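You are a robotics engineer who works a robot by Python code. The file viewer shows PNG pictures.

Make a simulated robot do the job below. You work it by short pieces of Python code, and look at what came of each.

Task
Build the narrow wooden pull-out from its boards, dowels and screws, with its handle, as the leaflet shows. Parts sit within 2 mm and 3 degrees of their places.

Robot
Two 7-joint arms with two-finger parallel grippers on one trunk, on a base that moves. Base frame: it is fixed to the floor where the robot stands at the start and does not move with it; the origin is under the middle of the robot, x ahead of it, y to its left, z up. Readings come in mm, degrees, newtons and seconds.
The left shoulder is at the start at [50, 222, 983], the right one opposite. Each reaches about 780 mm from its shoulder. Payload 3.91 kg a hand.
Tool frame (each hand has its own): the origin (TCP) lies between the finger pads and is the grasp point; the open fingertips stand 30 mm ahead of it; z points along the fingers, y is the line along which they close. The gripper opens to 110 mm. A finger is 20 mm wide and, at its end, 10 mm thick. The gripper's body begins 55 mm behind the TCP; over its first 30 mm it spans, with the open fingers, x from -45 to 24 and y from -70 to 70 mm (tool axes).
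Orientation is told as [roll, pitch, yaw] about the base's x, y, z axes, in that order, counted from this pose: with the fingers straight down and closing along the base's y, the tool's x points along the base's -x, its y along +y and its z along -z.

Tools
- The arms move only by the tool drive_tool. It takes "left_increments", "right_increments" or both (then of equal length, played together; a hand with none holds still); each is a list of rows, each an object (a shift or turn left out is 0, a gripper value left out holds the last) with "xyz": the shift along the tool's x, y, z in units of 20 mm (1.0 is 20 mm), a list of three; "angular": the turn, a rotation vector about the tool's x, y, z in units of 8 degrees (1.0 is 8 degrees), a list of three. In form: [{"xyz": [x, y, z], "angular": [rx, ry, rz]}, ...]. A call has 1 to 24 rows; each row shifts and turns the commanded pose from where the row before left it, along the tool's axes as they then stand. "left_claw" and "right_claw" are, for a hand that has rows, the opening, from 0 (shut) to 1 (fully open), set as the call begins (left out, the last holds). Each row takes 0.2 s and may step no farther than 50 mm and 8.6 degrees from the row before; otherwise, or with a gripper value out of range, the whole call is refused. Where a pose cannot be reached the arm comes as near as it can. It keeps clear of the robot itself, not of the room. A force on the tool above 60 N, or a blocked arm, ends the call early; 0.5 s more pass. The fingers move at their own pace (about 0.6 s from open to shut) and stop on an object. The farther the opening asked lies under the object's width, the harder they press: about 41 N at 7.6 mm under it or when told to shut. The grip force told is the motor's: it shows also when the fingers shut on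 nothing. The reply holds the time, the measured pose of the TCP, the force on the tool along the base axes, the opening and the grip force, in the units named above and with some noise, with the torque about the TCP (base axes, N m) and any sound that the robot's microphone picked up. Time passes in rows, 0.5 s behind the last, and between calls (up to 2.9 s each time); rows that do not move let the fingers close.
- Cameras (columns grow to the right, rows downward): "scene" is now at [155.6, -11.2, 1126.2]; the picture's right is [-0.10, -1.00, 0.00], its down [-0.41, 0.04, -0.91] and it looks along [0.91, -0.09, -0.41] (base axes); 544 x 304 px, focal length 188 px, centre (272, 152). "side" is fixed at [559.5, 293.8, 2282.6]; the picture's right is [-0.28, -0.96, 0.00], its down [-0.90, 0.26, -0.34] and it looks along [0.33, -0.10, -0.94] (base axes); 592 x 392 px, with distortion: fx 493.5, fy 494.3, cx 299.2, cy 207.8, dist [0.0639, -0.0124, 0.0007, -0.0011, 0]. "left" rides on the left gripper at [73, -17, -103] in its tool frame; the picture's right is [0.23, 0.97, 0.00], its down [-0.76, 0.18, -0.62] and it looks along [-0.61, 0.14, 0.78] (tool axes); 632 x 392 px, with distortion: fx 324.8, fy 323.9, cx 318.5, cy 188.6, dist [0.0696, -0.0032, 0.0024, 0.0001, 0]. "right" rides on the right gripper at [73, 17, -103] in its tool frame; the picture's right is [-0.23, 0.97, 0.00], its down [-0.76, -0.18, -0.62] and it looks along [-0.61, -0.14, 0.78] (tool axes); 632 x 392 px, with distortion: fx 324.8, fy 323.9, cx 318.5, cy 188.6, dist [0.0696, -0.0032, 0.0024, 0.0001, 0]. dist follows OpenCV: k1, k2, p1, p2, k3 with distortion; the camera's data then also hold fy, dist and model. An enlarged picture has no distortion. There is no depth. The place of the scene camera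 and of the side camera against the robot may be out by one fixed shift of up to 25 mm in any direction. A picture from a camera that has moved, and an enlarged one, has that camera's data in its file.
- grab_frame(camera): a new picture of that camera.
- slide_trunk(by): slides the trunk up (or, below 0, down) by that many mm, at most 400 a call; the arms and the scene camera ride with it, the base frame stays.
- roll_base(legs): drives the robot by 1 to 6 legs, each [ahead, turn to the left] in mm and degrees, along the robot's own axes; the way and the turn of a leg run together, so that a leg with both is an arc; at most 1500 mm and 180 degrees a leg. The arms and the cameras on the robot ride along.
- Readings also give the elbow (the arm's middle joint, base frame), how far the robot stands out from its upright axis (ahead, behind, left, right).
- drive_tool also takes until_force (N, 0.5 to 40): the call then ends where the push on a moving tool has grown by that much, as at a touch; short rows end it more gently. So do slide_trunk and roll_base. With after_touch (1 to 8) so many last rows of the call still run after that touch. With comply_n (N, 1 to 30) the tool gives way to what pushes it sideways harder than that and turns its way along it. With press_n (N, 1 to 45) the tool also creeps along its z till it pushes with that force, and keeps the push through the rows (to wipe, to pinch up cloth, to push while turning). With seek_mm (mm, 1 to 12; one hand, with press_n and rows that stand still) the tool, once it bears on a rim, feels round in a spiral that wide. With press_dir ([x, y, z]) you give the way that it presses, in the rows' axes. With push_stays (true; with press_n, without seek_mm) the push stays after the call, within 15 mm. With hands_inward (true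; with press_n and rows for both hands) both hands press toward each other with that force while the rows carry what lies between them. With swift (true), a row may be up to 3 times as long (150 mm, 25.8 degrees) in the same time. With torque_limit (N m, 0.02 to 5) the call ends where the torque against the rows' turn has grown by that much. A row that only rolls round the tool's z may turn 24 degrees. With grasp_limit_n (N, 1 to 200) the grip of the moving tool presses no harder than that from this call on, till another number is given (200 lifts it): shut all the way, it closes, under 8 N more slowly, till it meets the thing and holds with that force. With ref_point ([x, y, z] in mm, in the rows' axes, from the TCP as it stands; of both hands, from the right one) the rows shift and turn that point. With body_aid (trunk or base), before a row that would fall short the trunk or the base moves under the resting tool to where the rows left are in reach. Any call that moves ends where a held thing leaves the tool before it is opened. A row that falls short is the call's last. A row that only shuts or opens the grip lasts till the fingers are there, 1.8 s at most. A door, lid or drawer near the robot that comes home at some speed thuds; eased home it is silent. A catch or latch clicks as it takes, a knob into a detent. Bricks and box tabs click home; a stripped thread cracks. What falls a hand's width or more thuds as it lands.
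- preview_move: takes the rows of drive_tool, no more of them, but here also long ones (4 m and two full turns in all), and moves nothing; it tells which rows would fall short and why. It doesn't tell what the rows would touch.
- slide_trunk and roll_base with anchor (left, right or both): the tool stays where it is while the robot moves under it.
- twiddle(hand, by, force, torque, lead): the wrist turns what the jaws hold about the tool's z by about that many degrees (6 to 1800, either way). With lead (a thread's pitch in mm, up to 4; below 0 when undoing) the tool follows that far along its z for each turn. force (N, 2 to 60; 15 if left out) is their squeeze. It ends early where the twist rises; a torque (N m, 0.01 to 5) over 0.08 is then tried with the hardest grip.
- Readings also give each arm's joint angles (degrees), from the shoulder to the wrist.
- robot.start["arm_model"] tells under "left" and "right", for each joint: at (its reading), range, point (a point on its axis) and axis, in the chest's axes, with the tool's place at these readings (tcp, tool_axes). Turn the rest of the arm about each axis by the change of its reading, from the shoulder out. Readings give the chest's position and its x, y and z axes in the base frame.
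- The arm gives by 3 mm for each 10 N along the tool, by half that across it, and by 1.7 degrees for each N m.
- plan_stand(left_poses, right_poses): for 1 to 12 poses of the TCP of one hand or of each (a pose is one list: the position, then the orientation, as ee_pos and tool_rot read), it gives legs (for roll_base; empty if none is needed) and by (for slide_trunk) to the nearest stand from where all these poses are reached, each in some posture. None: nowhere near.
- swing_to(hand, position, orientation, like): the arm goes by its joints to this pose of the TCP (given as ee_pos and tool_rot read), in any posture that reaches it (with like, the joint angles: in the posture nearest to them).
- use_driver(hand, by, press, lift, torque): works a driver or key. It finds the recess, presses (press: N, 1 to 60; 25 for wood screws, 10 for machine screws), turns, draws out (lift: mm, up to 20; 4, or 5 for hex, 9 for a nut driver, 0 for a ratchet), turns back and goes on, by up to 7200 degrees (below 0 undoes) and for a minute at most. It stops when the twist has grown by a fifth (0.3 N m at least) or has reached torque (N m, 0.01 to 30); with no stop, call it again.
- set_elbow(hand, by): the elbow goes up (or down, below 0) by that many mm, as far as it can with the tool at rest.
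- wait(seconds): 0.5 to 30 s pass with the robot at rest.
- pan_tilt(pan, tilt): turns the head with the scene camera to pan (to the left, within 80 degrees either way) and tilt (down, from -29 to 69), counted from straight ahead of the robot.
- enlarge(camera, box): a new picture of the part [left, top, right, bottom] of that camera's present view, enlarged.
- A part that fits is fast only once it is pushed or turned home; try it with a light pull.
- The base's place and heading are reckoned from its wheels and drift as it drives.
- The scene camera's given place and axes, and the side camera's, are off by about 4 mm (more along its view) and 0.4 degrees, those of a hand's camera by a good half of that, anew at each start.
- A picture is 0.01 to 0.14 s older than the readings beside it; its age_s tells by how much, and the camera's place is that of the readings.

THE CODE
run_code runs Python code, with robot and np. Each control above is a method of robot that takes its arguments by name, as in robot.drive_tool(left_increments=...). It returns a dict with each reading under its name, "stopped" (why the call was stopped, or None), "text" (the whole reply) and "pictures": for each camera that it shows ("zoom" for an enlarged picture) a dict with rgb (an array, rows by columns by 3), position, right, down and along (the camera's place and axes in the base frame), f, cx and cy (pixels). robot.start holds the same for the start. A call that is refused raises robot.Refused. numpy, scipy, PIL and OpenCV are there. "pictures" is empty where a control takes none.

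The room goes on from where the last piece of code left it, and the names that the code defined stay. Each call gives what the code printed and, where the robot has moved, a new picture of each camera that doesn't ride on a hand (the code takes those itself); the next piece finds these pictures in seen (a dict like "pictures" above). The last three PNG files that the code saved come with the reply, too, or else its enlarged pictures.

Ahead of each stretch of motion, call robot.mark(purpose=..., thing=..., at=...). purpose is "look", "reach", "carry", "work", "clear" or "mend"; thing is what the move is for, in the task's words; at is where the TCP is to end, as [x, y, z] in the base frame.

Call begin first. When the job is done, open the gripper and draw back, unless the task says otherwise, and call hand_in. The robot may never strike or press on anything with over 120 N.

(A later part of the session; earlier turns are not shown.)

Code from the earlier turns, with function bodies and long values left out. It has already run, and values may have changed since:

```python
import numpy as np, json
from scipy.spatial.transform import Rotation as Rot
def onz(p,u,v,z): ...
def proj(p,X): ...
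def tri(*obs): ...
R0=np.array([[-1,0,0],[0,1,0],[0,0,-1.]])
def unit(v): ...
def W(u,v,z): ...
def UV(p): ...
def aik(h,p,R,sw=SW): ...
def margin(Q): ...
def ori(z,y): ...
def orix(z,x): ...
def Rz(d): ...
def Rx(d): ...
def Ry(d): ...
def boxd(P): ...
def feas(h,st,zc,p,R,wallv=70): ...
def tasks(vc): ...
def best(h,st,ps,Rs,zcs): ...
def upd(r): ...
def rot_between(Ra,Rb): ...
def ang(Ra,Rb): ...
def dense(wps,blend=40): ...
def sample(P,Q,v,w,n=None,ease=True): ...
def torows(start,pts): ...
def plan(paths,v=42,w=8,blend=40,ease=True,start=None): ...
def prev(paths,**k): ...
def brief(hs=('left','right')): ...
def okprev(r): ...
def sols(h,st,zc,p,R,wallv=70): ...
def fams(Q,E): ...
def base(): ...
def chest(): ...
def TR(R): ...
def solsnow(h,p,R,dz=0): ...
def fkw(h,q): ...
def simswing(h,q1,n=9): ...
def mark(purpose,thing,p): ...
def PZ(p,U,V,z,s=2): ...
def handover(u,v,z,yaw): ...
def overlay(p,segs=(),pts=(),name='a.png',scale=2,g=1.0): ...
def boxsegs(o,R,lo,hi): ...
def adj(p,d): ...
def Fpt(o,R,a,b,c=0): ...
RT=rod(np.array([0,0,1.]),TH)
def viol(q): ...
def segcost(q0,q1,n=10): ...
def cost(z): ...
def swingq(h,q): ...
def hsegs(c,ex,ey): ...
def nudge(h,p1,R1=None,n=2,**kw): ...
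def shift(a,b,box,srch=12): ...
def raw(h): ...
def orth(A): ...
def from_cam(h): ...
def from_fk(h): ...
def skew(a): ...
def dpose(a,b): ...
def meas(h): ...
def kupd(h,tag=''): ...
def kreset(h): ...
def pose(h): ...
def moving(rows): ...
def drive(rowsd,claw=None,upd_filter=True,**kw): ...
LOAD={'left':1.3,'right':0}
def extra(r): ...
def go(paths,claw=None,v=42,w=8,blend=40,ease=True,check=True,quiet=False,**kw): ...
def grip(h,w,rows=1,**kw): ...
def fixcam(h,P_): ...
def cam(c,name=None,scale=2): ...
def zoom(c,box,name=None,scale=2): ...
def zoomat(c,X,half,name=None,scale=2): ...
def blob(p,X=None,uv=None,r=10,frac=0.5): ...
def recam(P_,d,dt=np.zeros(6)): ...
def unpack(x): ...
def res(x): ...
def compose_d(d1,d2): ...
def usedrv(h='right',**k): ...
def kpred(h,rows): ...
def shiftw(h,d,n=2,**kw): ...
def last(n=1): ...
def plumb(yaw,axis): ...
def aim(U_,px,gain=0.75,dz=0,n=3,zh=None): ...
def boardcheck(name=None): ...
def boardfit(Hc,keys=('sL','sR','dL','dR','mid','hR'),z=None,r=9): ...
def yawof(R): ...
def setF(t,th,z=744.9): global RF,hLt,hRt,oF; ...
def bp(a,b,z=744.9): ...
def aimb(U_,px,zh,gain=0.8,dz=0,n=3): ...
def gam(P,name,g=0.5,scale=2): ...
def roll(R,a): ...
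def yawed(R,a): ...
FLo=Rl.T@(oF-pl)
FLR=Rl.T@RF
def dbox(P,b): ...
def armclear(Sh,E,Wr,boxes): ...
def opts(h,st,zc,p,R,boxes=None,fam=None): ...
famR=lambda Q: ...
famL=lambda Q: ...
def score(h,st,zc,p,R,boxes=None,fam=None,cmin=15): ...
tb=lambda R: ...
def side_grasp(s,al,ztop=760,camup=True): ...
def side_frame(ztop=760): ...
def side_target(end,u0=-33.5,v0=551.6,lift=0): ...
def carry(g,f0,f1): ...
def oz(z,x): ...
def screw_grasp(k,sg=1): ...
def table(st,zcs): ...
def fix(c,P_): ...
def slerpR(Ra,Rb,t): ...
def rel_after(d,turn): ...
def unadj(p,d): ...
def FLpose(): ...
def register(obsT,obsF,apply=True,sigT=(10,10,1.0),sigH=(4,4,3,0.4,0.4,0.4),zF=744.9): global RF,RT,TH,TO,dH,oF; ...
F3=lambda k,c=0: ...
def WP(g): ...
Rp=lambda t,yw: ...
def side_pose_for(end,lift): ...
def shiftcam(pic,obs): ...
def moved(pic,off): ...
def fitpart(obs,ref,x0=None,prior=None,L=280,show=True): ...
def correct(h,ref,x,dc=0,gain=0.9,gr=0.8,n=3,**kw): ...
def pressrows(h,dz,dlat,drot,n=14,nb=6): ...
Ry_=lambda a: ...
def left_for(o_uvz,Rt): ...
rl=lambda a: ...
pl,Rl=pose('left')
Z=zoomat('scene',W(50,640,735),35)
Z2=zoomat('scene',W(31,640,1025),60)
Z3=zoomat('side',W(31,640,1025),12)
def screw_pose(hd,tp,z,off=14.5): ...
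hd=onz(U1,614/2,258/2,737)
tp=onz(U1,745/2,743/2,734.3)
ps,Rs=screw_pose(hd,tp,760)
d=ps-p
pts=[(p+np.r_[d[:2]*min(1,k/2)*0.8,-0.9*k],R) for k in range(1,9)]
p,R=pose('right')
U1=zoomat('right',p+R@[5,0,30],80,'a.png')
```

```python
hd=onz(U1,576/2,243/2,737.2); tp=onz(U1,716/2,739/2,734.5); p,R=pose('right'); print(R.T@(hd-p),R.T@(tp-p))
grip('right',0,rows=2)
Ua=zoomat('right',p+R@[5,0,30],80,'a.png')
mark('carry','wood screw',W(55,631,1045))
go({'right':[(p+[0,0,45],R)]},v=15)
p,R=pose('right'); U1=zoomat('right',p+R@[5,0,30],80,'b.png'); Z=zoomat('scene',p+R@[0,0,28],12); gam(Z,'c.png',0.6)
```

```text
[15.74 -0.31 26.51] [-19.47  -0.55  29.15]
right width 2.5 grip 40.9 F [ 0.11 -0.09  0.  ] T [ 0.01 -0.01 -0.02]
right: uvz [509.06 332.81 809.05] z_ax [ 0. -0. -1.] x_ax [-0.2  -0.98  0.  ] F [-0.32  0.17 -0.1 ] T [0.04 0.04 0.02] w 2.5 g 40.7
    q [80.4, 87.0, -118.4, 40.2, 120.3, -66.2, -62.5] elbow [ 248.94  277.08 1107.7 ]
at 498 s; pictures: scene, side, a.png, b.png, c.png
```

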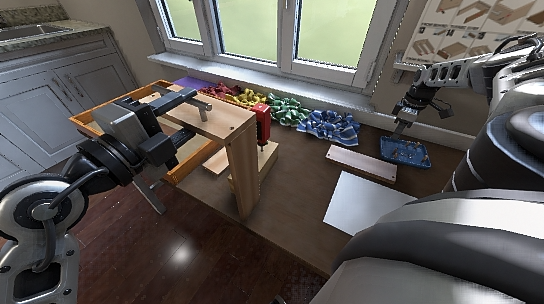

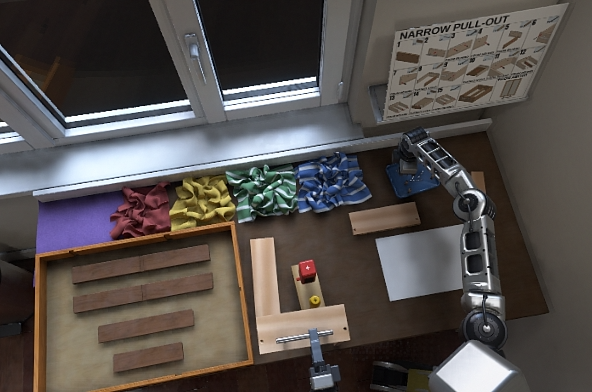

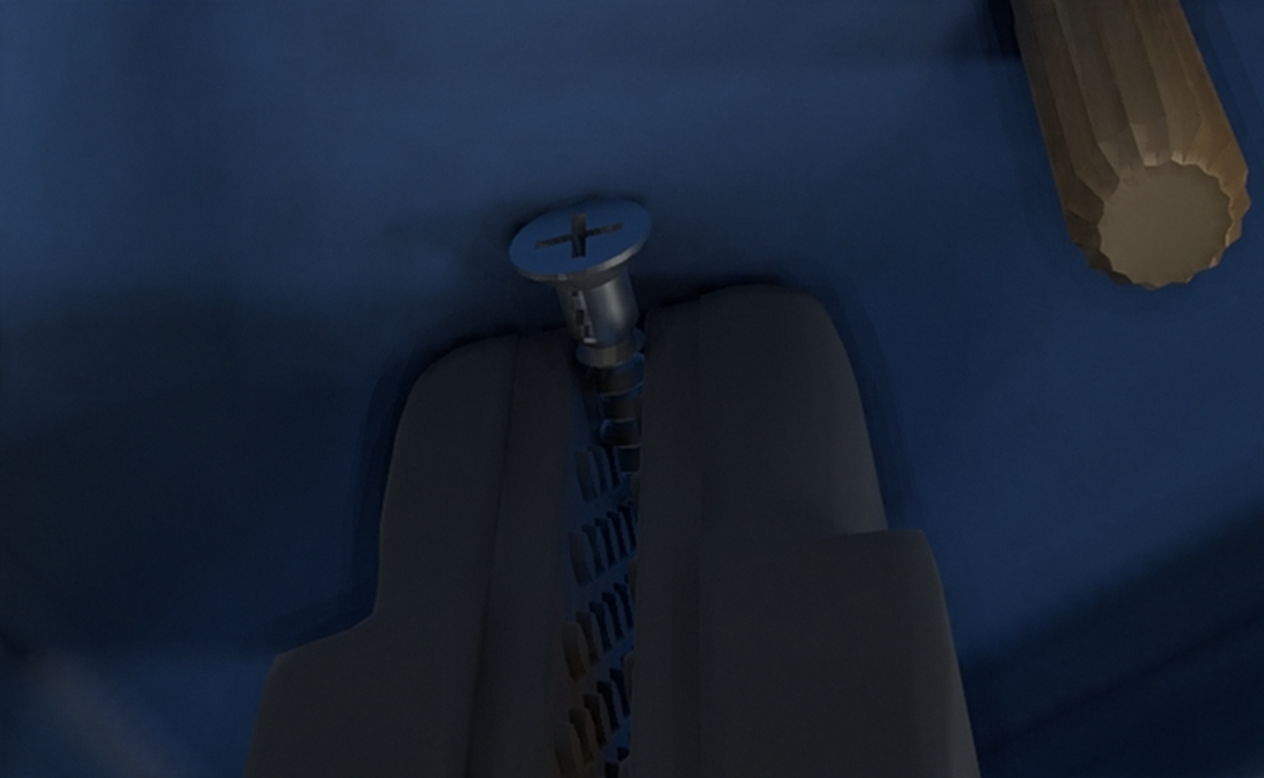

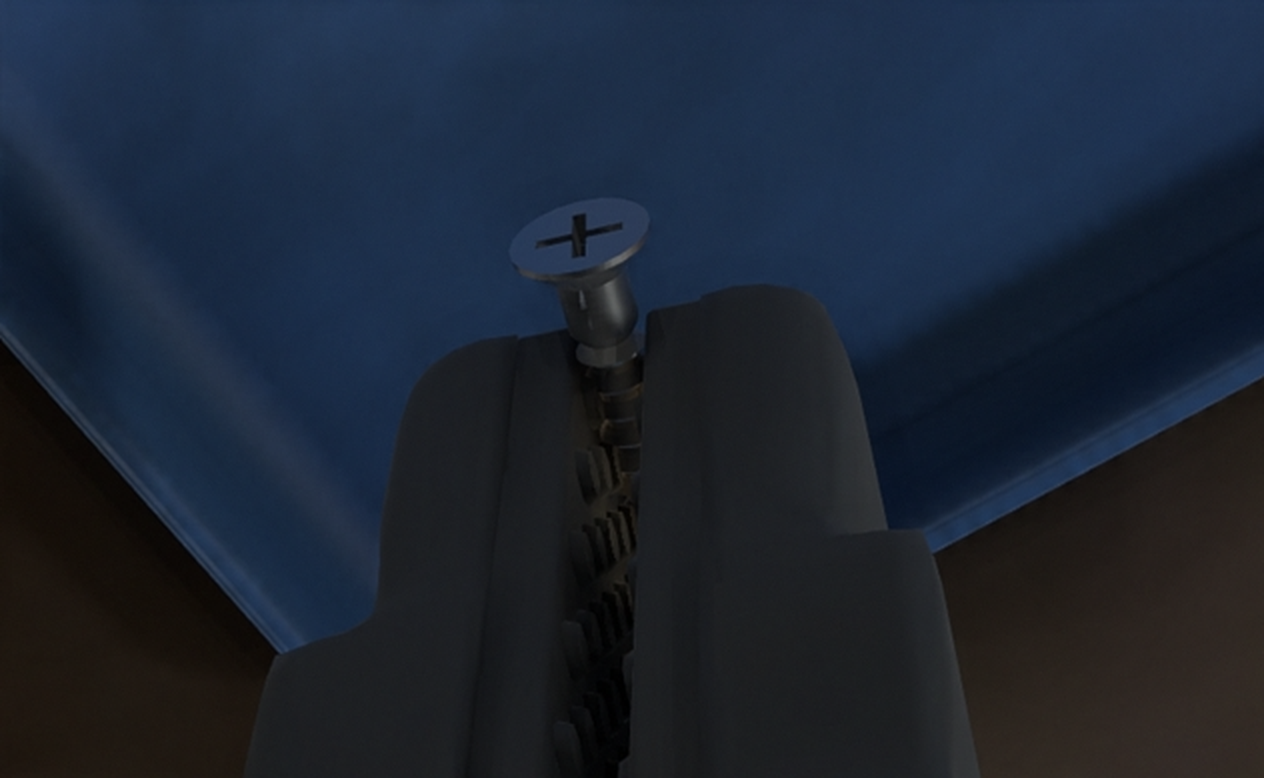

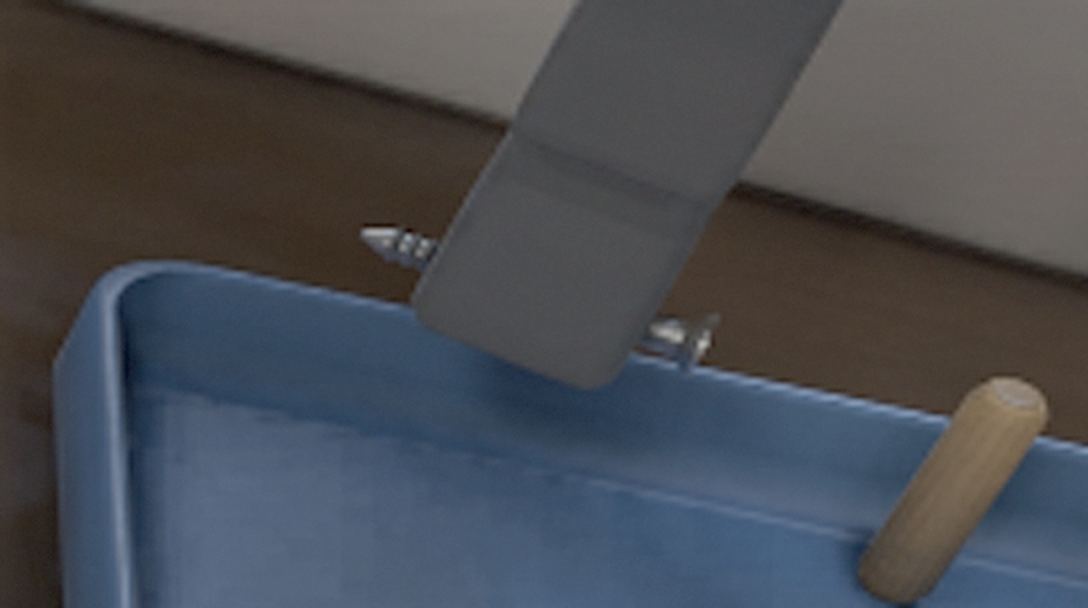

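```python
WH=np.array([15.7,0,26.5]); WT=np.array([-19.4,0,29.0])
pl,Rl=pose('left'); hk=pl+Rl@(FLo+FLR@[27.9,102.5,-15]); print('kin',UV(hk))
Xt=tri((Z2,517/2,309/2),(Z3,566/2,437/2)); print('tri',UV(Xt[0]),Xt[1]); print('side on z',PZ(Z3,566,437,1025),'scene on z',PZ(Z2,517,309,1025))
hS=W(*((PZ(Z3,566,437,1025)+UV(hk))/2)); hS[2]=1025
def ins_R(az,WH,WT):
    d=np.array([-np.cos(np.radians(az)),np.sin(np.radians(az)),0]); R=TR(oz(d,[0,0,1])); a=R@unit(WT-WH)
    w=np.cross(a,[0,0,-1.]); return Rot.from_rotvec(w/np.linalg.norm(w)*np.arcsin(np.linalg.norm(w))).as_matrix()@R
Ri=ins_R(20,WH,WT); tgt=hS+[0,0,7]-Ri@WT; p,R=pose('right')
path=[(W(450,380,900),slerpR(R,Ri,0.2)),(W(270,520,1030),slerpR(R,Ri,0.65)),(tgt+RT@np.array([45,-16,18]),Ri),(tgt,Ri)]
print(prev({'right':path+[(tgt-[0,0,15],Ri)]})['text'][:300])
```

```text
kin [  29.59  641.05 1025.21]
tri [  27.58  642.98 1025.22] [0.34, 0.34]
side on z [  27.86  642.73 1025.  ] scene on z [  27.49  643.36 1025.  ]
right hand would fall short: row 8, 9, 10, 11, 12 (row 8: joint 3, 6 at its end (1 is at the shoulder); short by 28.0 mm and 6.0 degrees; another posture of the arm reaches the last pose; with body_aid the robot looks for a place from which the rows are in reach)
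at 500 s; pictures: scene, side
```

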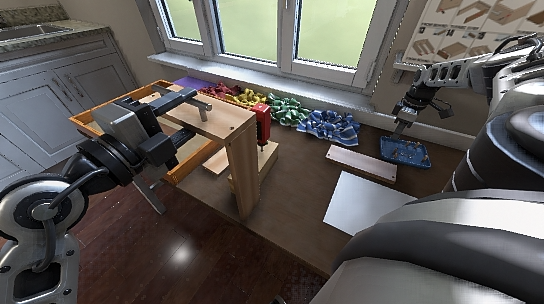

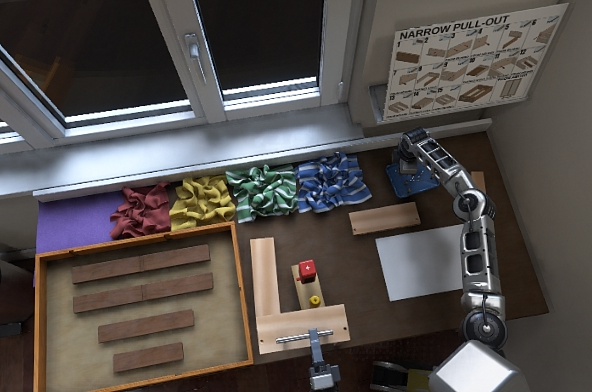

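```python
def Rpit(yaw,pit): return TR(Rz(yaw)@Ry(pit)@R0)
print(RT.T@Rpit(-20,86), RT.T@Ri)
for az,mid in ((20,-30),(30,-45),(35,-50)):
    Ri=ins_R(az,WH,WT); tgt=hS+[0,0,7]-Ri@WT
    path=[(W(440,390,890),Rpit(40,0)),(W(290,500,985),Rpit(-25,12)),(W(170,565,1050),Rpit(mid,50)),(tgt-Ri[:,2]*35+[0,0,14],Ri),(tgt,Ri)]
    print(az,prev({'right':path+[(tgt-[0,0,15],Ri)]})['text'][:300])
```

```text
[[-0.07  0.34 -0.94]
 [ 0.02  0.94  0.34]
 [ 1.    0.   -0.07]] [[-0.07  0.34 -0.94]
 [ 0.02  0.94  0.34]
 [ 1.   -0.   -0.07]]
20 every row is in reach
30 every row is in reach
35 every row is in reach
at 503 s; pictures: scene, side
```

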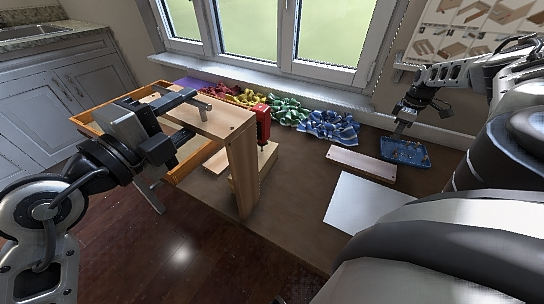

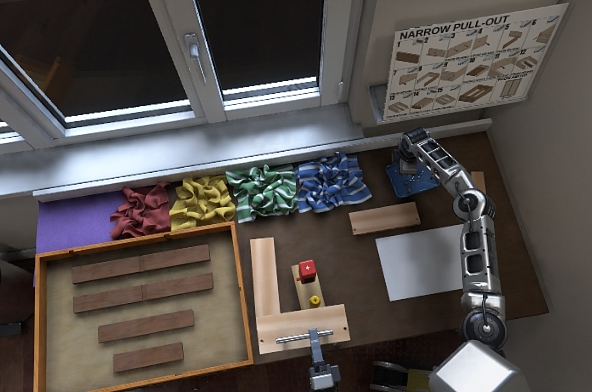

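```python
Ri=ins_R(25,WH,WT); tgt=hS+[0,0,7]-Ri@WT
path=[(W(440,390,890),Rpit(40,0)),(W(290,500,985),Rpit(-25,12)),(W(170,565,1050),Rpit(-38,50)),(tgt-Ri[:,2]*35+[0,0,14],Ri),(tgt,Ri)]
go({'right':path},v=36,w=7.5,blend=30)
p,R=pose('right'); T=p+R@WT; print('tip',UV(T))
Za=zoomat('scene',hS+[0,0,15],32); gam(Za,'a.png',0.8); Zb=zoomat('side',hS+[0,0,15],14); gam(Zb,'b.png',0.7); Zc=zoomat('left',hS+[0,0,15],70,'c.png')
```

```text
>> right hand out of reach, approached as far as the arm can: row 11 (row 11: joint 3, 5 at its end (1 is at the shoulder); short by 5.0 mm and 2.0 degrees)
right: uvz [  89.16  612.29 1066.23] z_ax [-0.89  0.44 -0.12] x_ax [-0.1   0.05  0.99] F [ 0.43  0.84 -0.2 ] T [-0.04 -0.01  0.01] w 2.5 g 41.2
    q [146.8, 99.4, -148.0, 114.8, 163.9, -65.5, 95.3] elbow [ 235.03  243.1  1082.9 ]
tip [  65.34  623.93 1043.56]
at 512 s; pictures: scene, side, a.png, b.png, c.png
```

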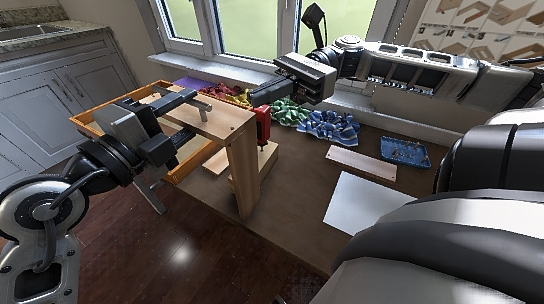

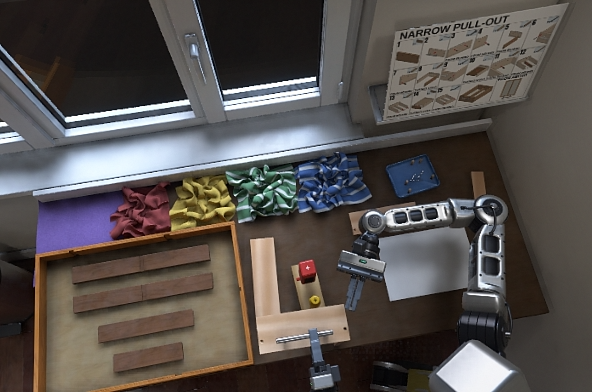

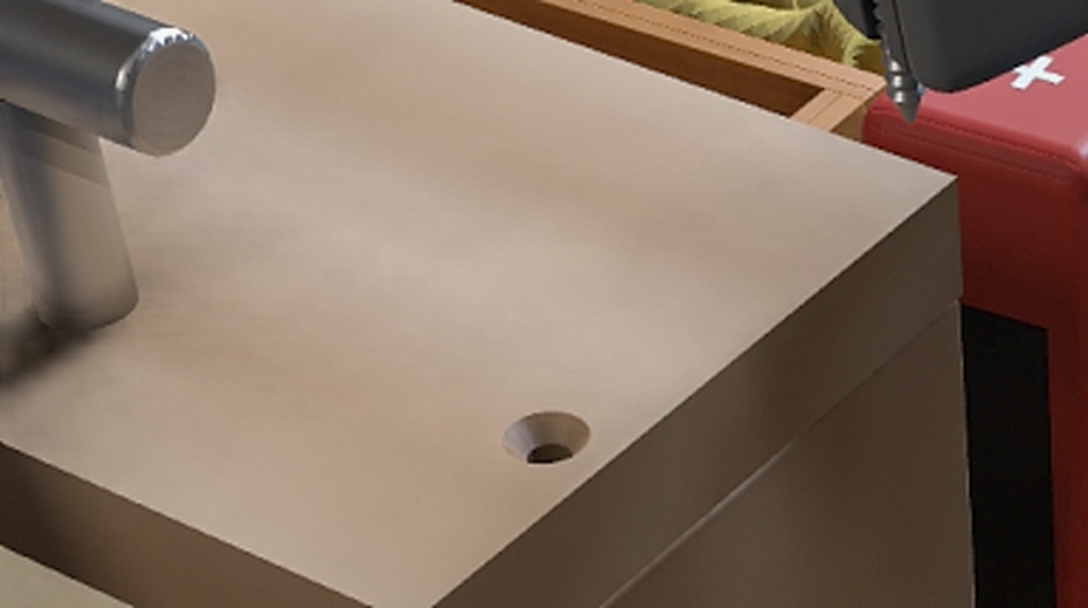

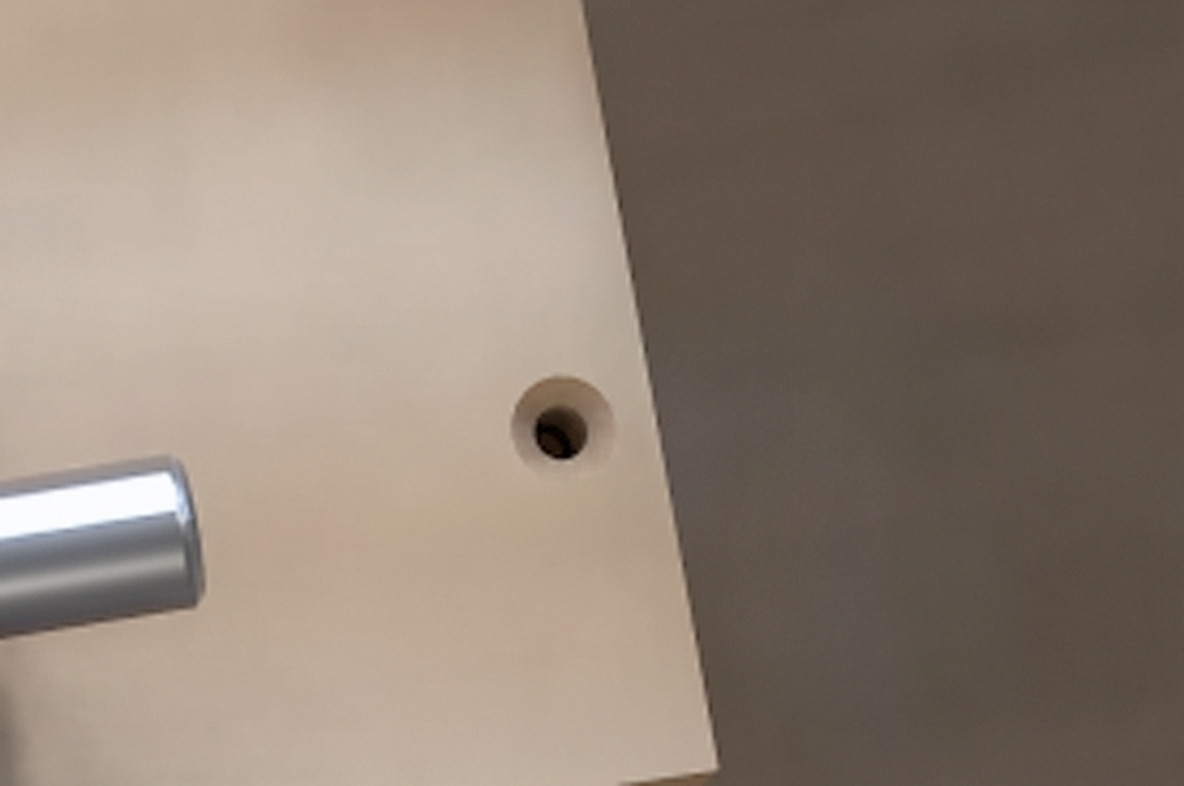

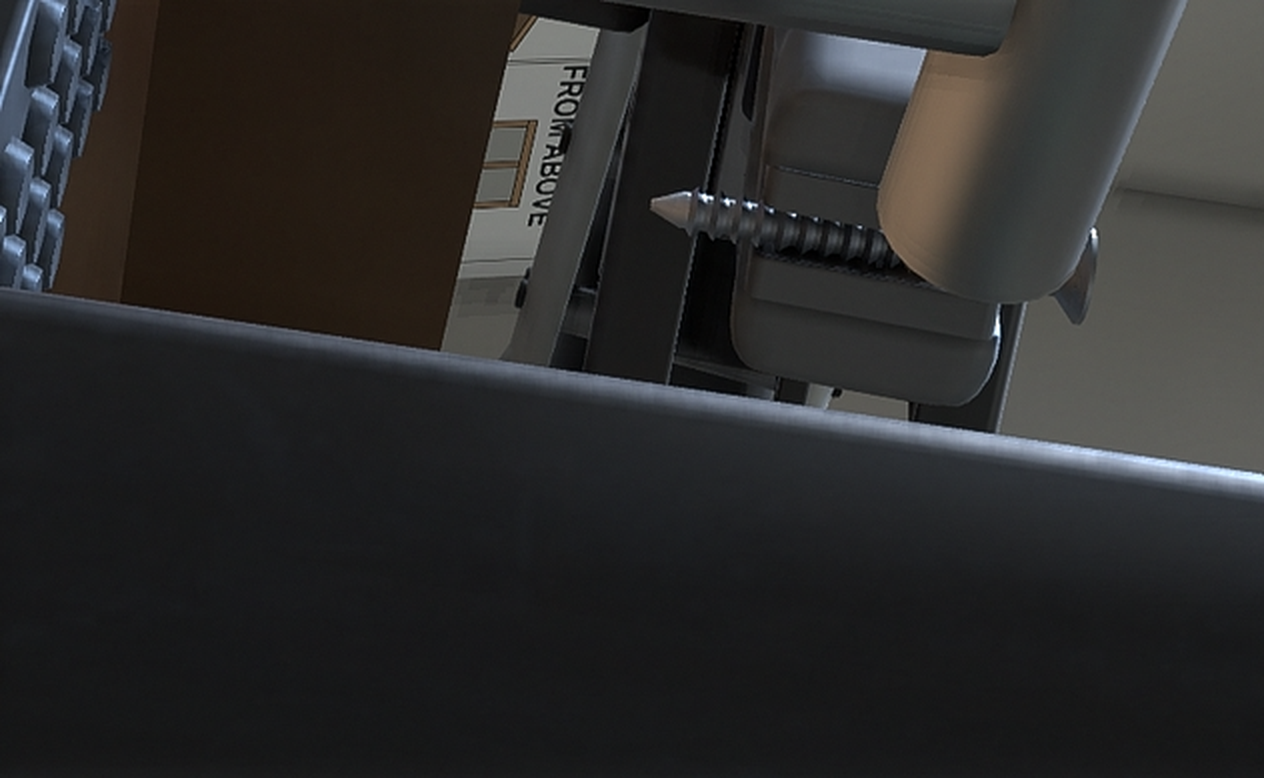

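```python
p,R=pose('right')
for nm,(pp,RR) in (('now',(p,R)),('tgt',(tgt,Ri))):
    Q,E=solsnow('right',pp,RR); m=(Q[:,5]<0)&(Q[:,2]<0); print(nm)
    for q,e in zip(Q[m][::2],E[m][::2]): print(q.round(),e.round())
print(prev({'right':[(tgt,Ri),(tgt-[0,0,15],Ri)]},v=15)['text'][:300])
```

```text
now
[  -2.  111.  -20.  115. -163.  -66.   62.] [ 230.  274. 1220.]
[  -8.  117.  -19.  115. -157.  -68.   55.] [ 223.  291. 1248.]
[ -12.  123.  -20.  115. -150.  -71.   49.] [ 214.  311. 1272.]
[ -16.  129.  -21.  115. -144.  -75.   43.] [ 203.  334. 1294.]
[ -20.  135.  -23.  115. -139.  -79.   37.] [ 191.  358. 1311.]
[ -23.  142.  -25.  115. -134.  -84.   32.] [ 177.  385. 1325.]
tgt
[ -18.  106.   -4.  118. -164.  -59.   61.] [ 242.  292. 1195.]
[ -20.  113.   -7.  118. -156.  -61.   54.] [ 236.  308. 1224.]
[ -22.  120.   -9.  118. -149.  -64.   47.] [ 228.  327. 1250.]
[ -24.  126.  -11.  118. -142.  -68.   40.] [ 217.  349. 1273.]
[ -26.  133.  -14.  118. -136.  -73.   35.] [ 203.  372. 1293.]
[ -29.  139.  -17.  118. -131.  -78.   30.] [ 188.  397. 1309.]
[ -31.  146.  -19.  118. -127.  -83.   25.] [ 171.  424. 1321.]
right hand would fall short: row 2, 3, 4 (row 2: joint 3, 5 at its end (1 is at the shoulder); short by 13.0 mm and 1.0 degrees; another posture of the arm reaches the last pose; with body_aid the robot looks for a place from which the rows are in reach)
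at 514 s; pictures: scene, side
```

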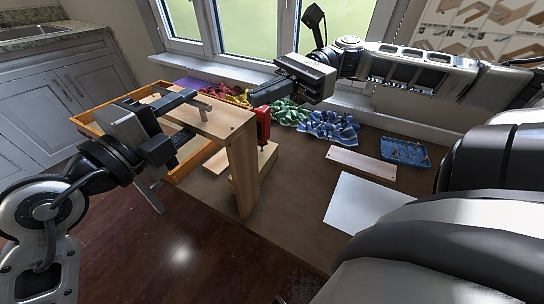

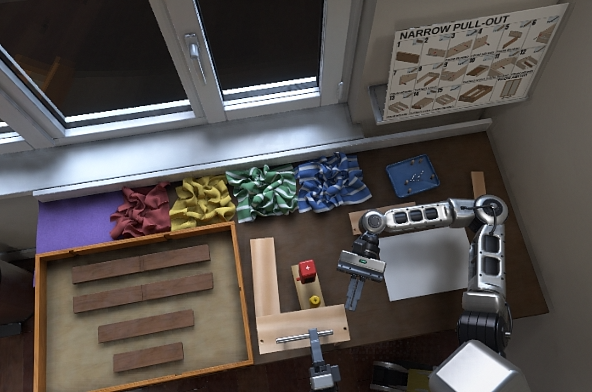

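```python
for az in (30,38,46,54):
    Ri_=ins_R(az,WH,WT); t_=hS+[0,0,0]-Ri_@WT
    Q,E=solsnow('right',t_,Ri_); m=(Q[:,5]<0)&(Q[:,2]<-60)&(Q[:,4]>0); print(az,prev({'right':[(t_+[0,0,7],Ri_),(t_-[0,0,8],Ri_)]},v=10,w=3)['text'][:200])
    for q,e in zip(Q[m],E[m]): print('  ',q.round(),e.round())
```

```text
30 right hand would fall short: row 3, 5 (row 3: joint 3, 5 at its end (1 is at the shoulder); short by 11.0 mm and 1.0 degrees; another posture of the arm reaches the last pose; with body_aid the robot 
38 every row is in reach
   [ 139.  105. -146.  128.  159.  -45.   95.] [ 219.  220. 1061.]
46 every row is in reach
   [ 141.  115. -145.  134.  145.  -39.  108.] [ 196.  200. 1025.]
   [ 135.  112. -141.  134.  150.  -37.  103.] [ 201.  198. 1042.]
   [ 128.  109. -137.  134.  156.  -35.   98.] [ 207.  198. 1060.]
   [ 120.  106. -130.  134.  163.  -34.   91.] [ 211.  199. 1078.]
54 every row is in reach
   [ 146.  127. -146.  140.  122.  -39.  128.] [160. 191. 973.]
   [ 143.  124. -145.  140.  126.  -36.  125.] [168. 187. 989.]
   [ 139.  121. -143.  140.  131.  -33.  120.] [ 175.  183. 1006.]
   [ 134.  118. -140.  140.  137.  -30.  115.] [ 182.  181. 1023.]
   [ 128.  115. -137.  140.  143.  -27.  109.] [ 188.  180. 1041.]
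   [ 122.  112. -132.  140.  151.  -25.  102.] [ 194.  180. 1059.]
   [ 114.  110. -126.  140.  160.  -24.   94.] [ 199.  181. 1077.]
at 516 s; pictures: scene, side
```

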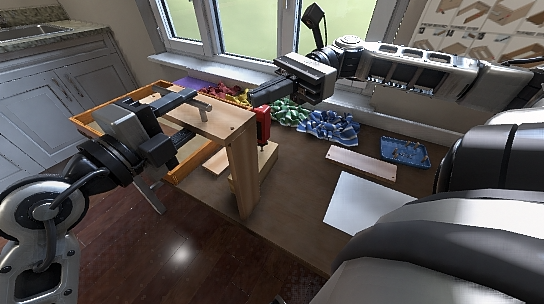

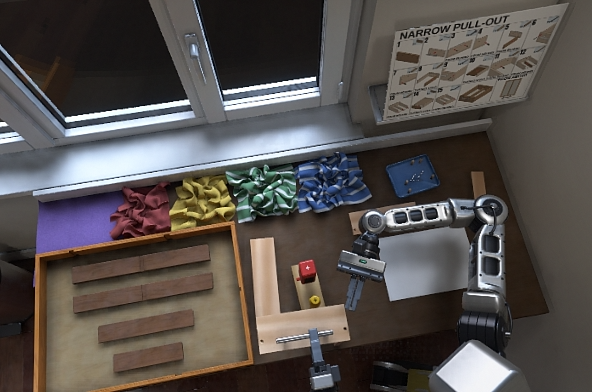

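```python
Ri=ins_R(46,WH,WT); tgt=hS+[0,0,7]-Ri@WT
go({'right':[(tgt,Ri)]},v=12,w=4)
p,R=pose('right'); T=p+R@WT; print('tip',UV(T))
Za=zoomat('scene',hS+[0,0,15],32); gam(Za,'a.png',0.8); Zb=zoomat('side',hS+[0,0,15],14); gam(Zb,'b.png',0.7); Zc=zoomat('left',hS+[0,0,15],70,'c.png')
```

```text
right: uvz [  46.67  624.18 1054.44] z_ax [-0.69  0.72 -0.07] x_ax [-0.05  0.05  1.  ] F [-0.16  0.69  1.2 ] T [0.05 0.03 0.02] w 2.5 g 41.4
    q [133.8, 110.4, -139.1, 134.8, 151.0, -35.8, 104.2] elbow [ 204.12  203.87 1050.2 ]
tip [  27.66  644.04 1032.95]
at 521 s; pictures: scene, side, a.png, b.png, c.png
```

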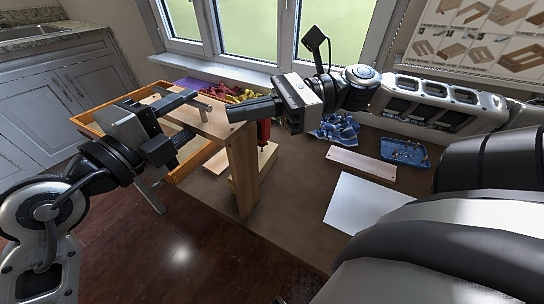

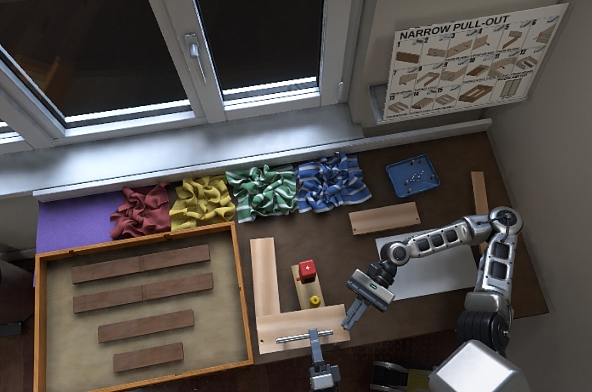

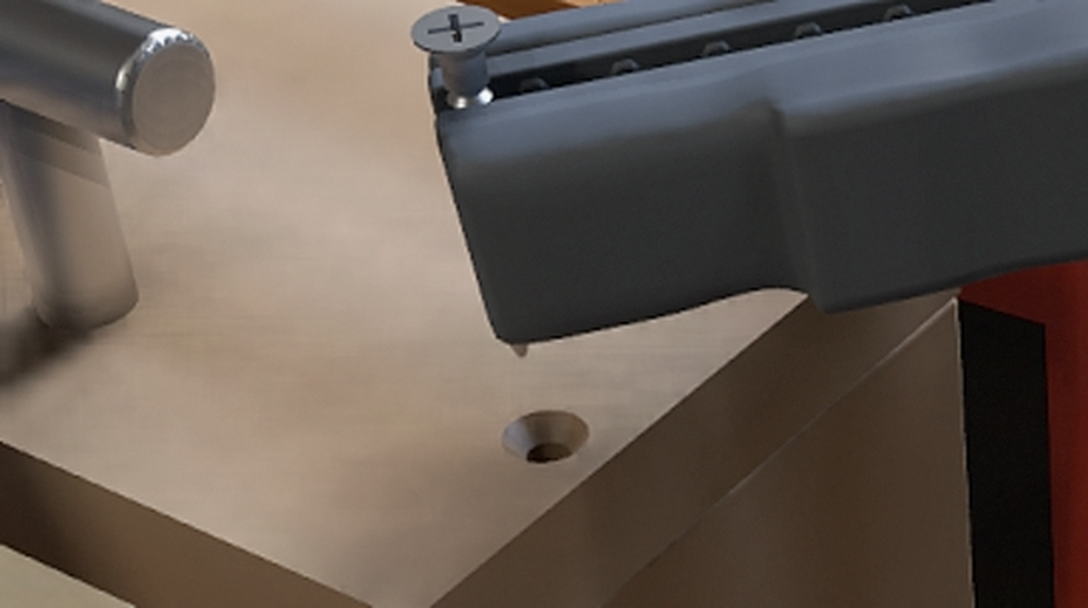

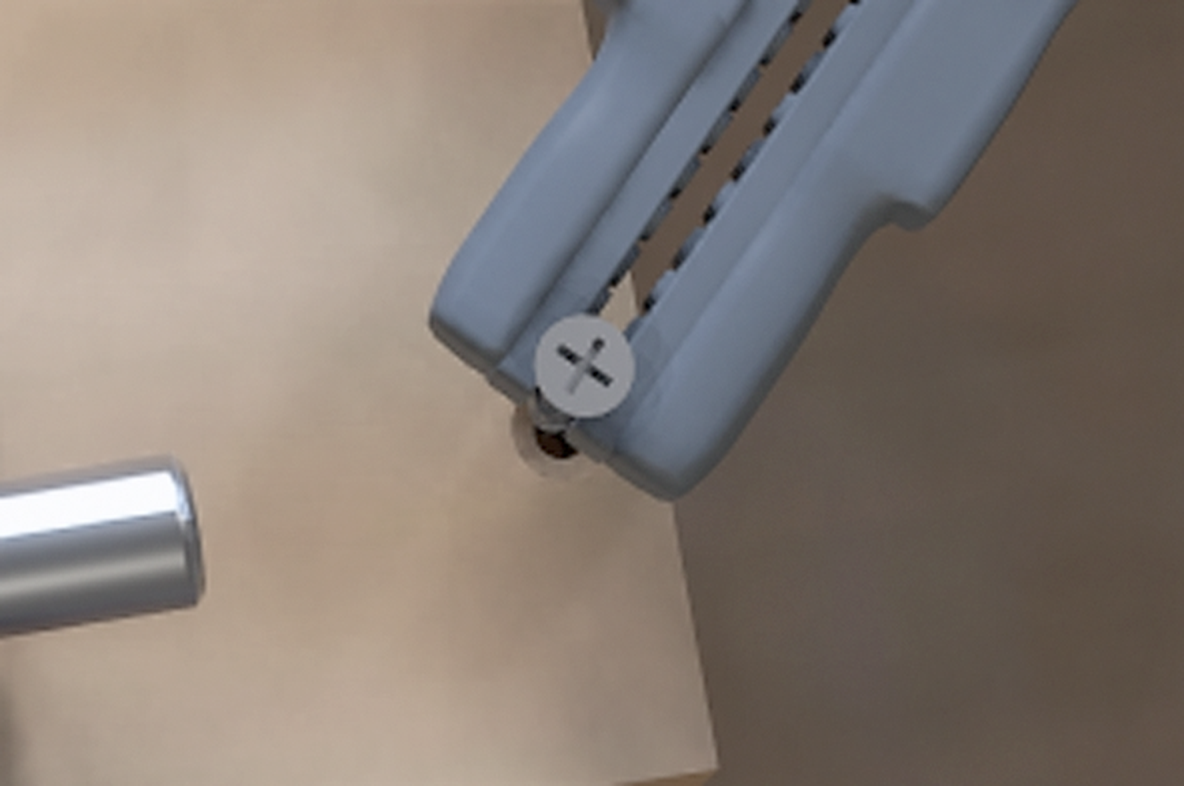

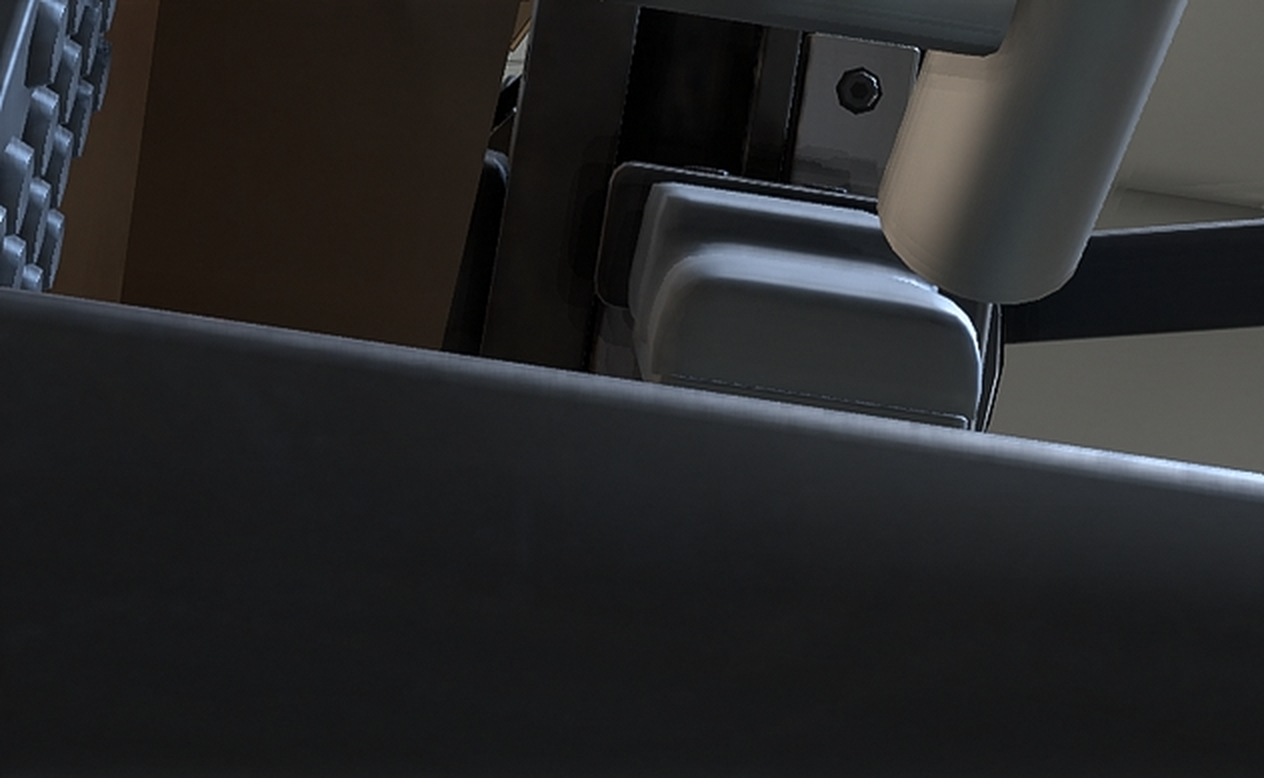

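```python
def screwoff(Za,Zb,holeA,holeB,headA,headB,tipA,L=35.2):
    Hh,e=tri((Za,holeA[0]/2,holeA[1]/2),(Zb,holeB[0]/2,holeB[1]/2)); Hd,e2=tri((Za,headA[0]/2,headA[1]/2),(Zb,headB[0]/2,headB[1]/2))
    Tp=onz(Za,tipA[0]/2,tipA[1]/2,Hd[2]-L) if tipA else None
    print('hole',UV(Hh),e,'head-hole',(RT.T@(Hd-Hh)).round(2),e2,'tip-hole',None if Tp is None else (RT.T@(Tp-Hh)).round(2)); return Hh,Hd,Tp
Hh,Hd,Tp=screwoff(Za,Zb,(545,436),(563,427),(456,29),(585,365),(521,357))
```

```text
hole [  27.51  643.23 1025.06] [0.34, 0.34] head-hole [ 0.51  2.17 43.26] [0.34, 0.34] tip-hole [0.55 2.21 8.06]
at 521 s; pictures: none, as the robot has not moved
```

```python
d=Hh-Tp; d[2]=0
shiftw('right',d*0.9+[0,0,-6],3); brief(['right'])
Za=zoomat('scene',hS+[0,0,15],32); gam(Za,'a.png',0.8); Zb=zoomat('side',hS+[0,0,15],14); gam(Zb,'b.png',0.7)
```

```text
right: uvz [  46.6   621.72 1048.23] z_ax [-0.69  0.72 -0.07] x_ax [-0.05  0.05  1.  ] F [ 0.07  0.31 -0.5 ] T [ 0.02  0.02 -0.02] w 2.5 g 41.1
    q [133.4, 111.2, -139.9, 134.7, 150.9, -36.2, 102.9] elbow [ 203.18  194.25 1042.3 ]
at 525 s; pictures: scene, side, a.png, b.png
```

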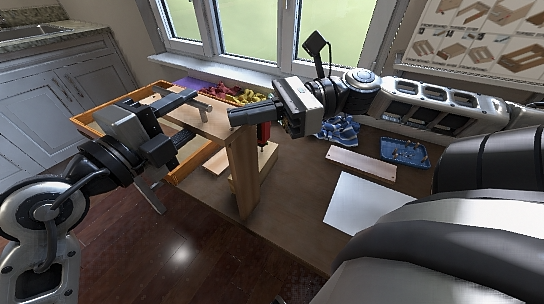

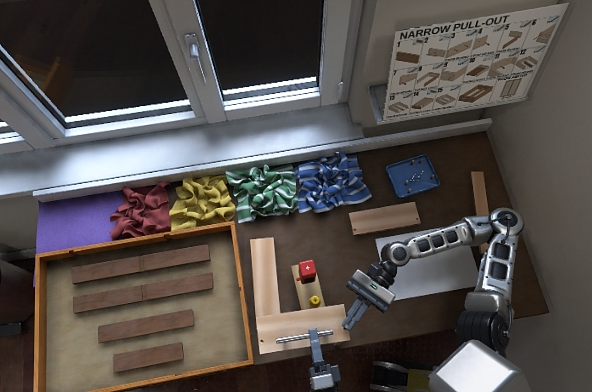

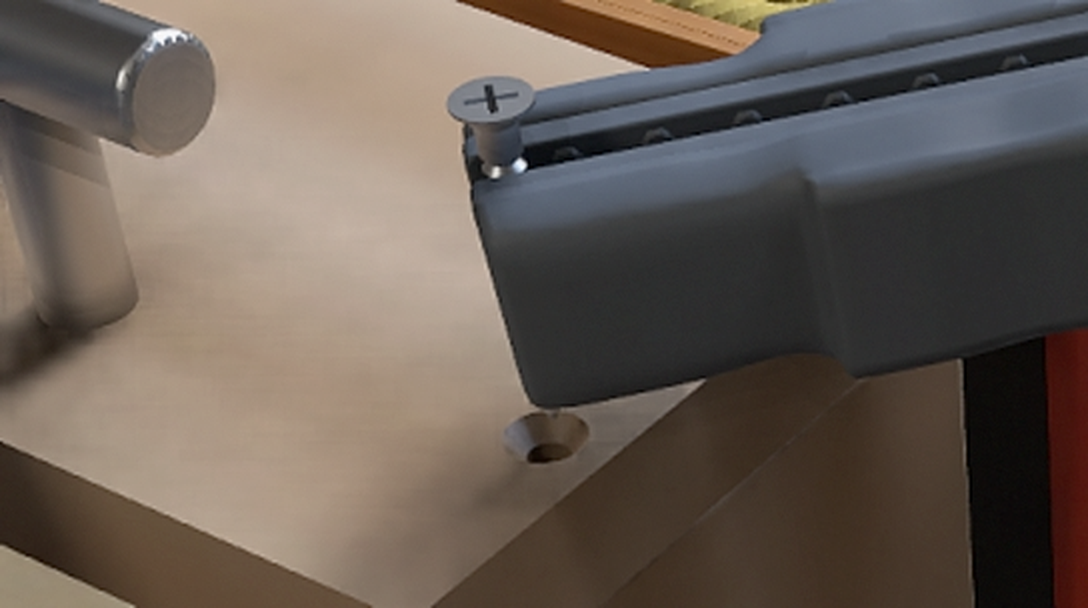

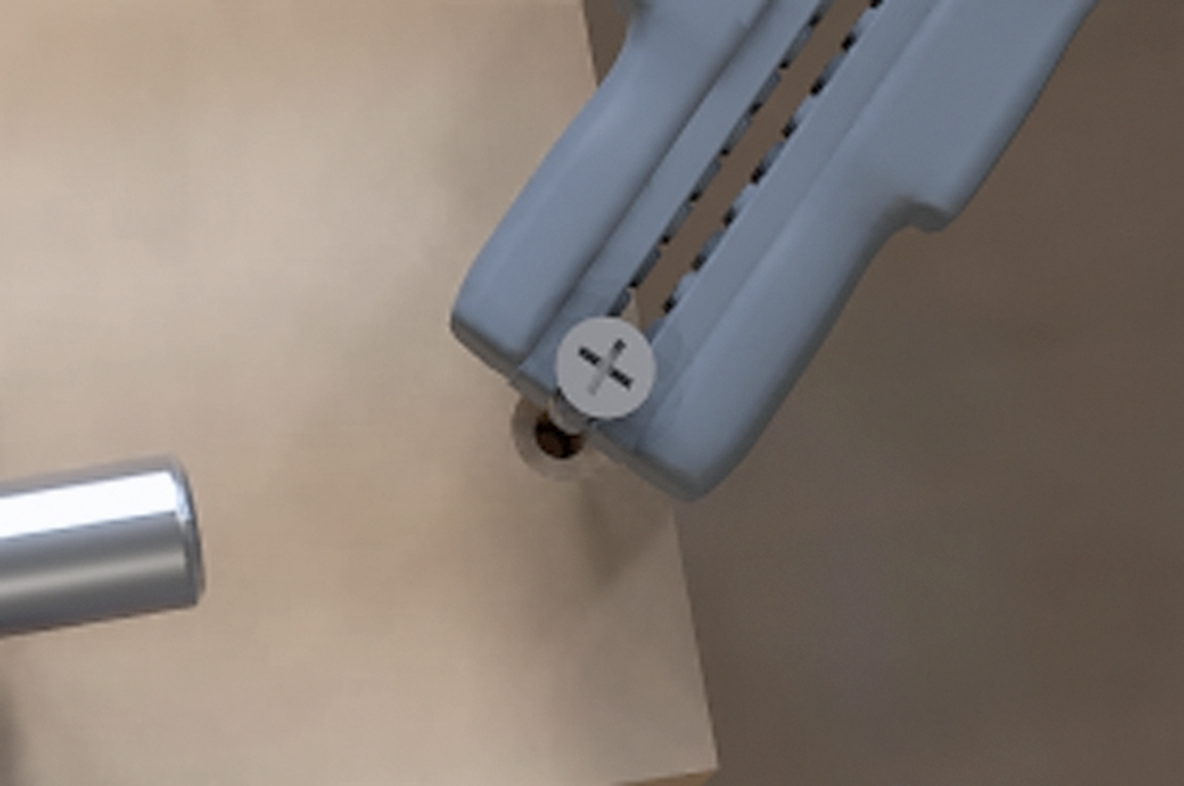

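```python
Hh,Hd,Tp=screwoff(Za,Zb,(545,436),(563,427),(490,99),(605,368),(555,422))
d=Hh-Tp; dz=d[2]-8.2; d[2]=0; p,R=pose('right')
pts=[(p+d*0.8*min(1,k/2)+[0,0,dz*k/7],R) for k in range(1,8)]
r=drive({'right':torows((p,R),pts)},until_force=3); brief(['right'])
Za=zoomat('scene',hS+[0,0,15],32); gam(Za,'a.png',0.8); Zb=zoomat('side',hS+[0,0,15],14); gam(Zb,'b.png',0.7)
```

```text
hole [  27.51  643.23 1025.06] [0.34, 0.34] head-hole [ 0.66 -0.1  36.83] [0.28, 0.28] tip-hole [ 0.33 -0.84  1.63]
right: uvz [  46.83  621.76 1039.4 ] z_ax [-0.69  0.72 -0.07] x_ax [-0.05  0.05  1.  ] F [-0.15  0.59  1.7 ] T [ 0.05  0.08 -0.03] w 2.5 g 40.9
    q [133.7, 111.5, -142.0, 134.2, 151.3, -36.2, 100.6] elbow [ 197.85  197.69 1045.5 ]
at 529 s; pictures: scene, side, a.png, b.png
```

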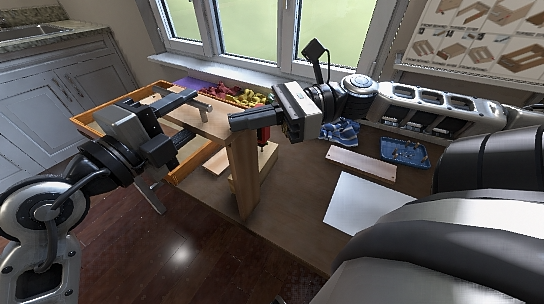

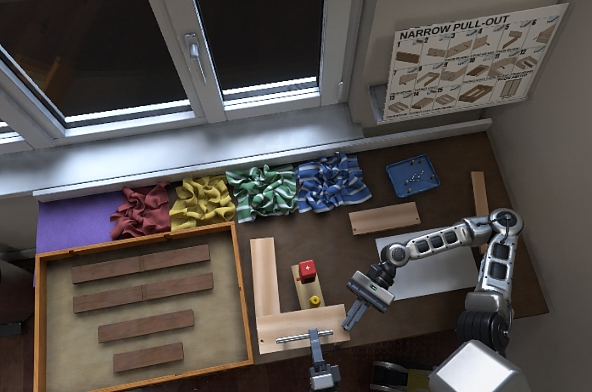

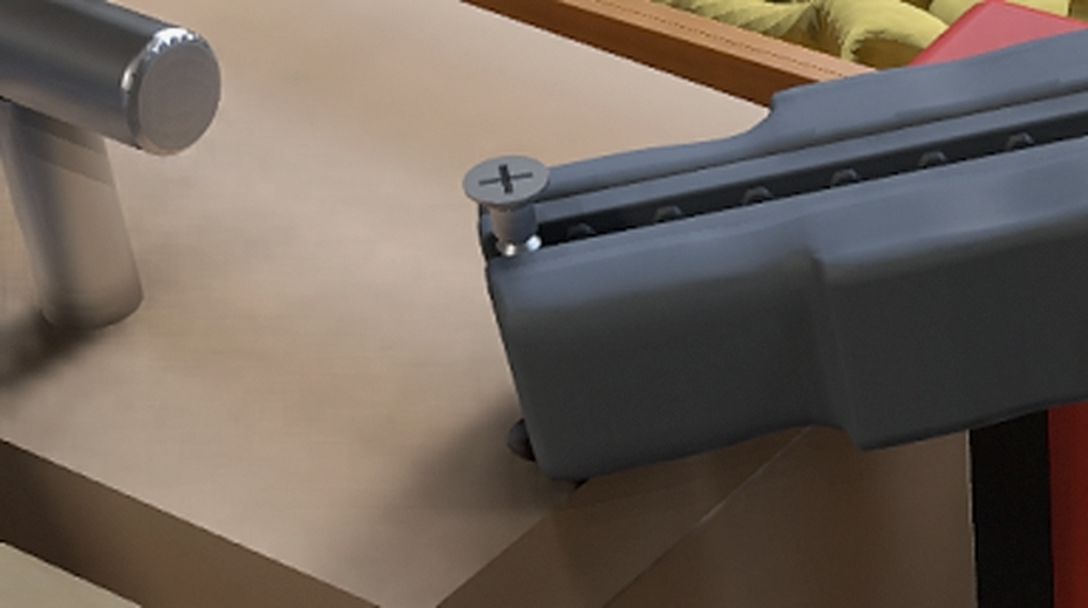

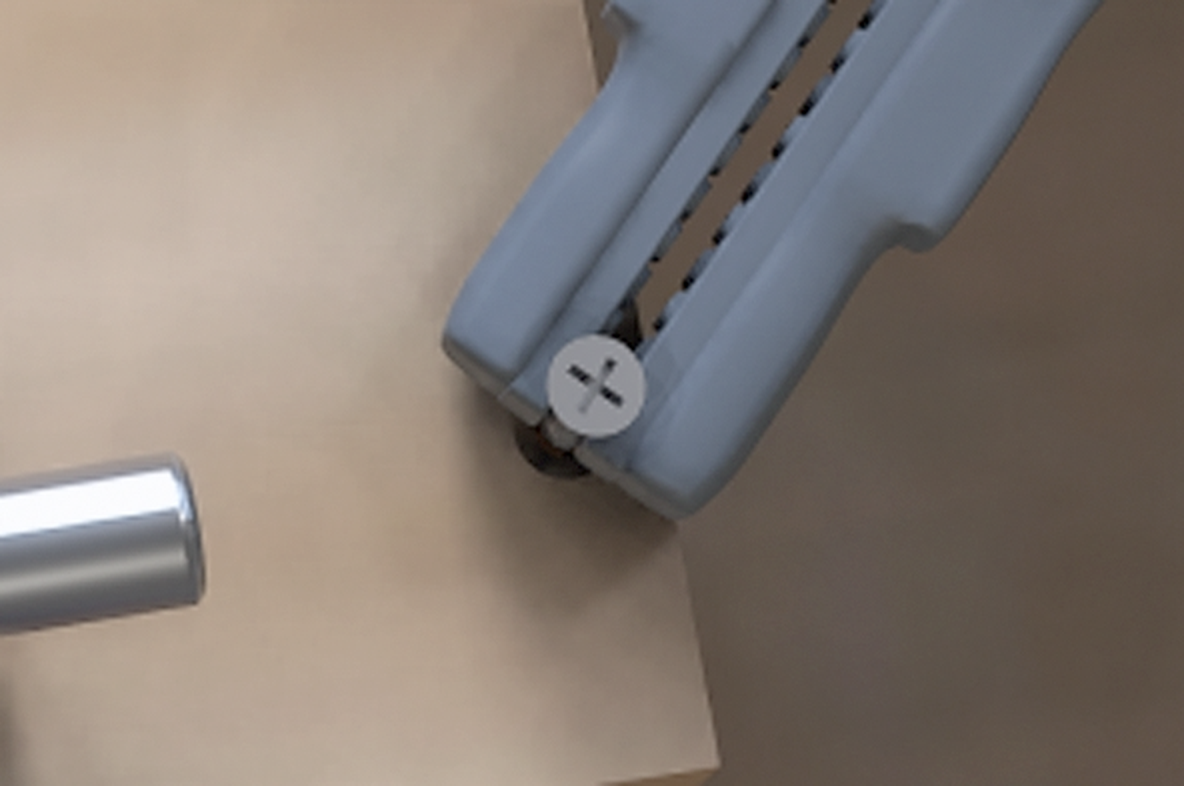

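```python
mark('clear','wood screw',pose('right')[0])
grip('right',13,rows=2)
Za=zoomat('scene',hS+[0,0,15],32); gam(Za,'a.png',0.8); Zb=zoomat('side',hS+[0,0,15],14); gam(Zb,'b.png',0.7)
```

```text
right width 13.0 grip 0.1 F [-0.12  1.29 -0.3 ] T [-0.01 -0.    0.03]
at 530 s; pictures: scene, side, a.png, b.png
```

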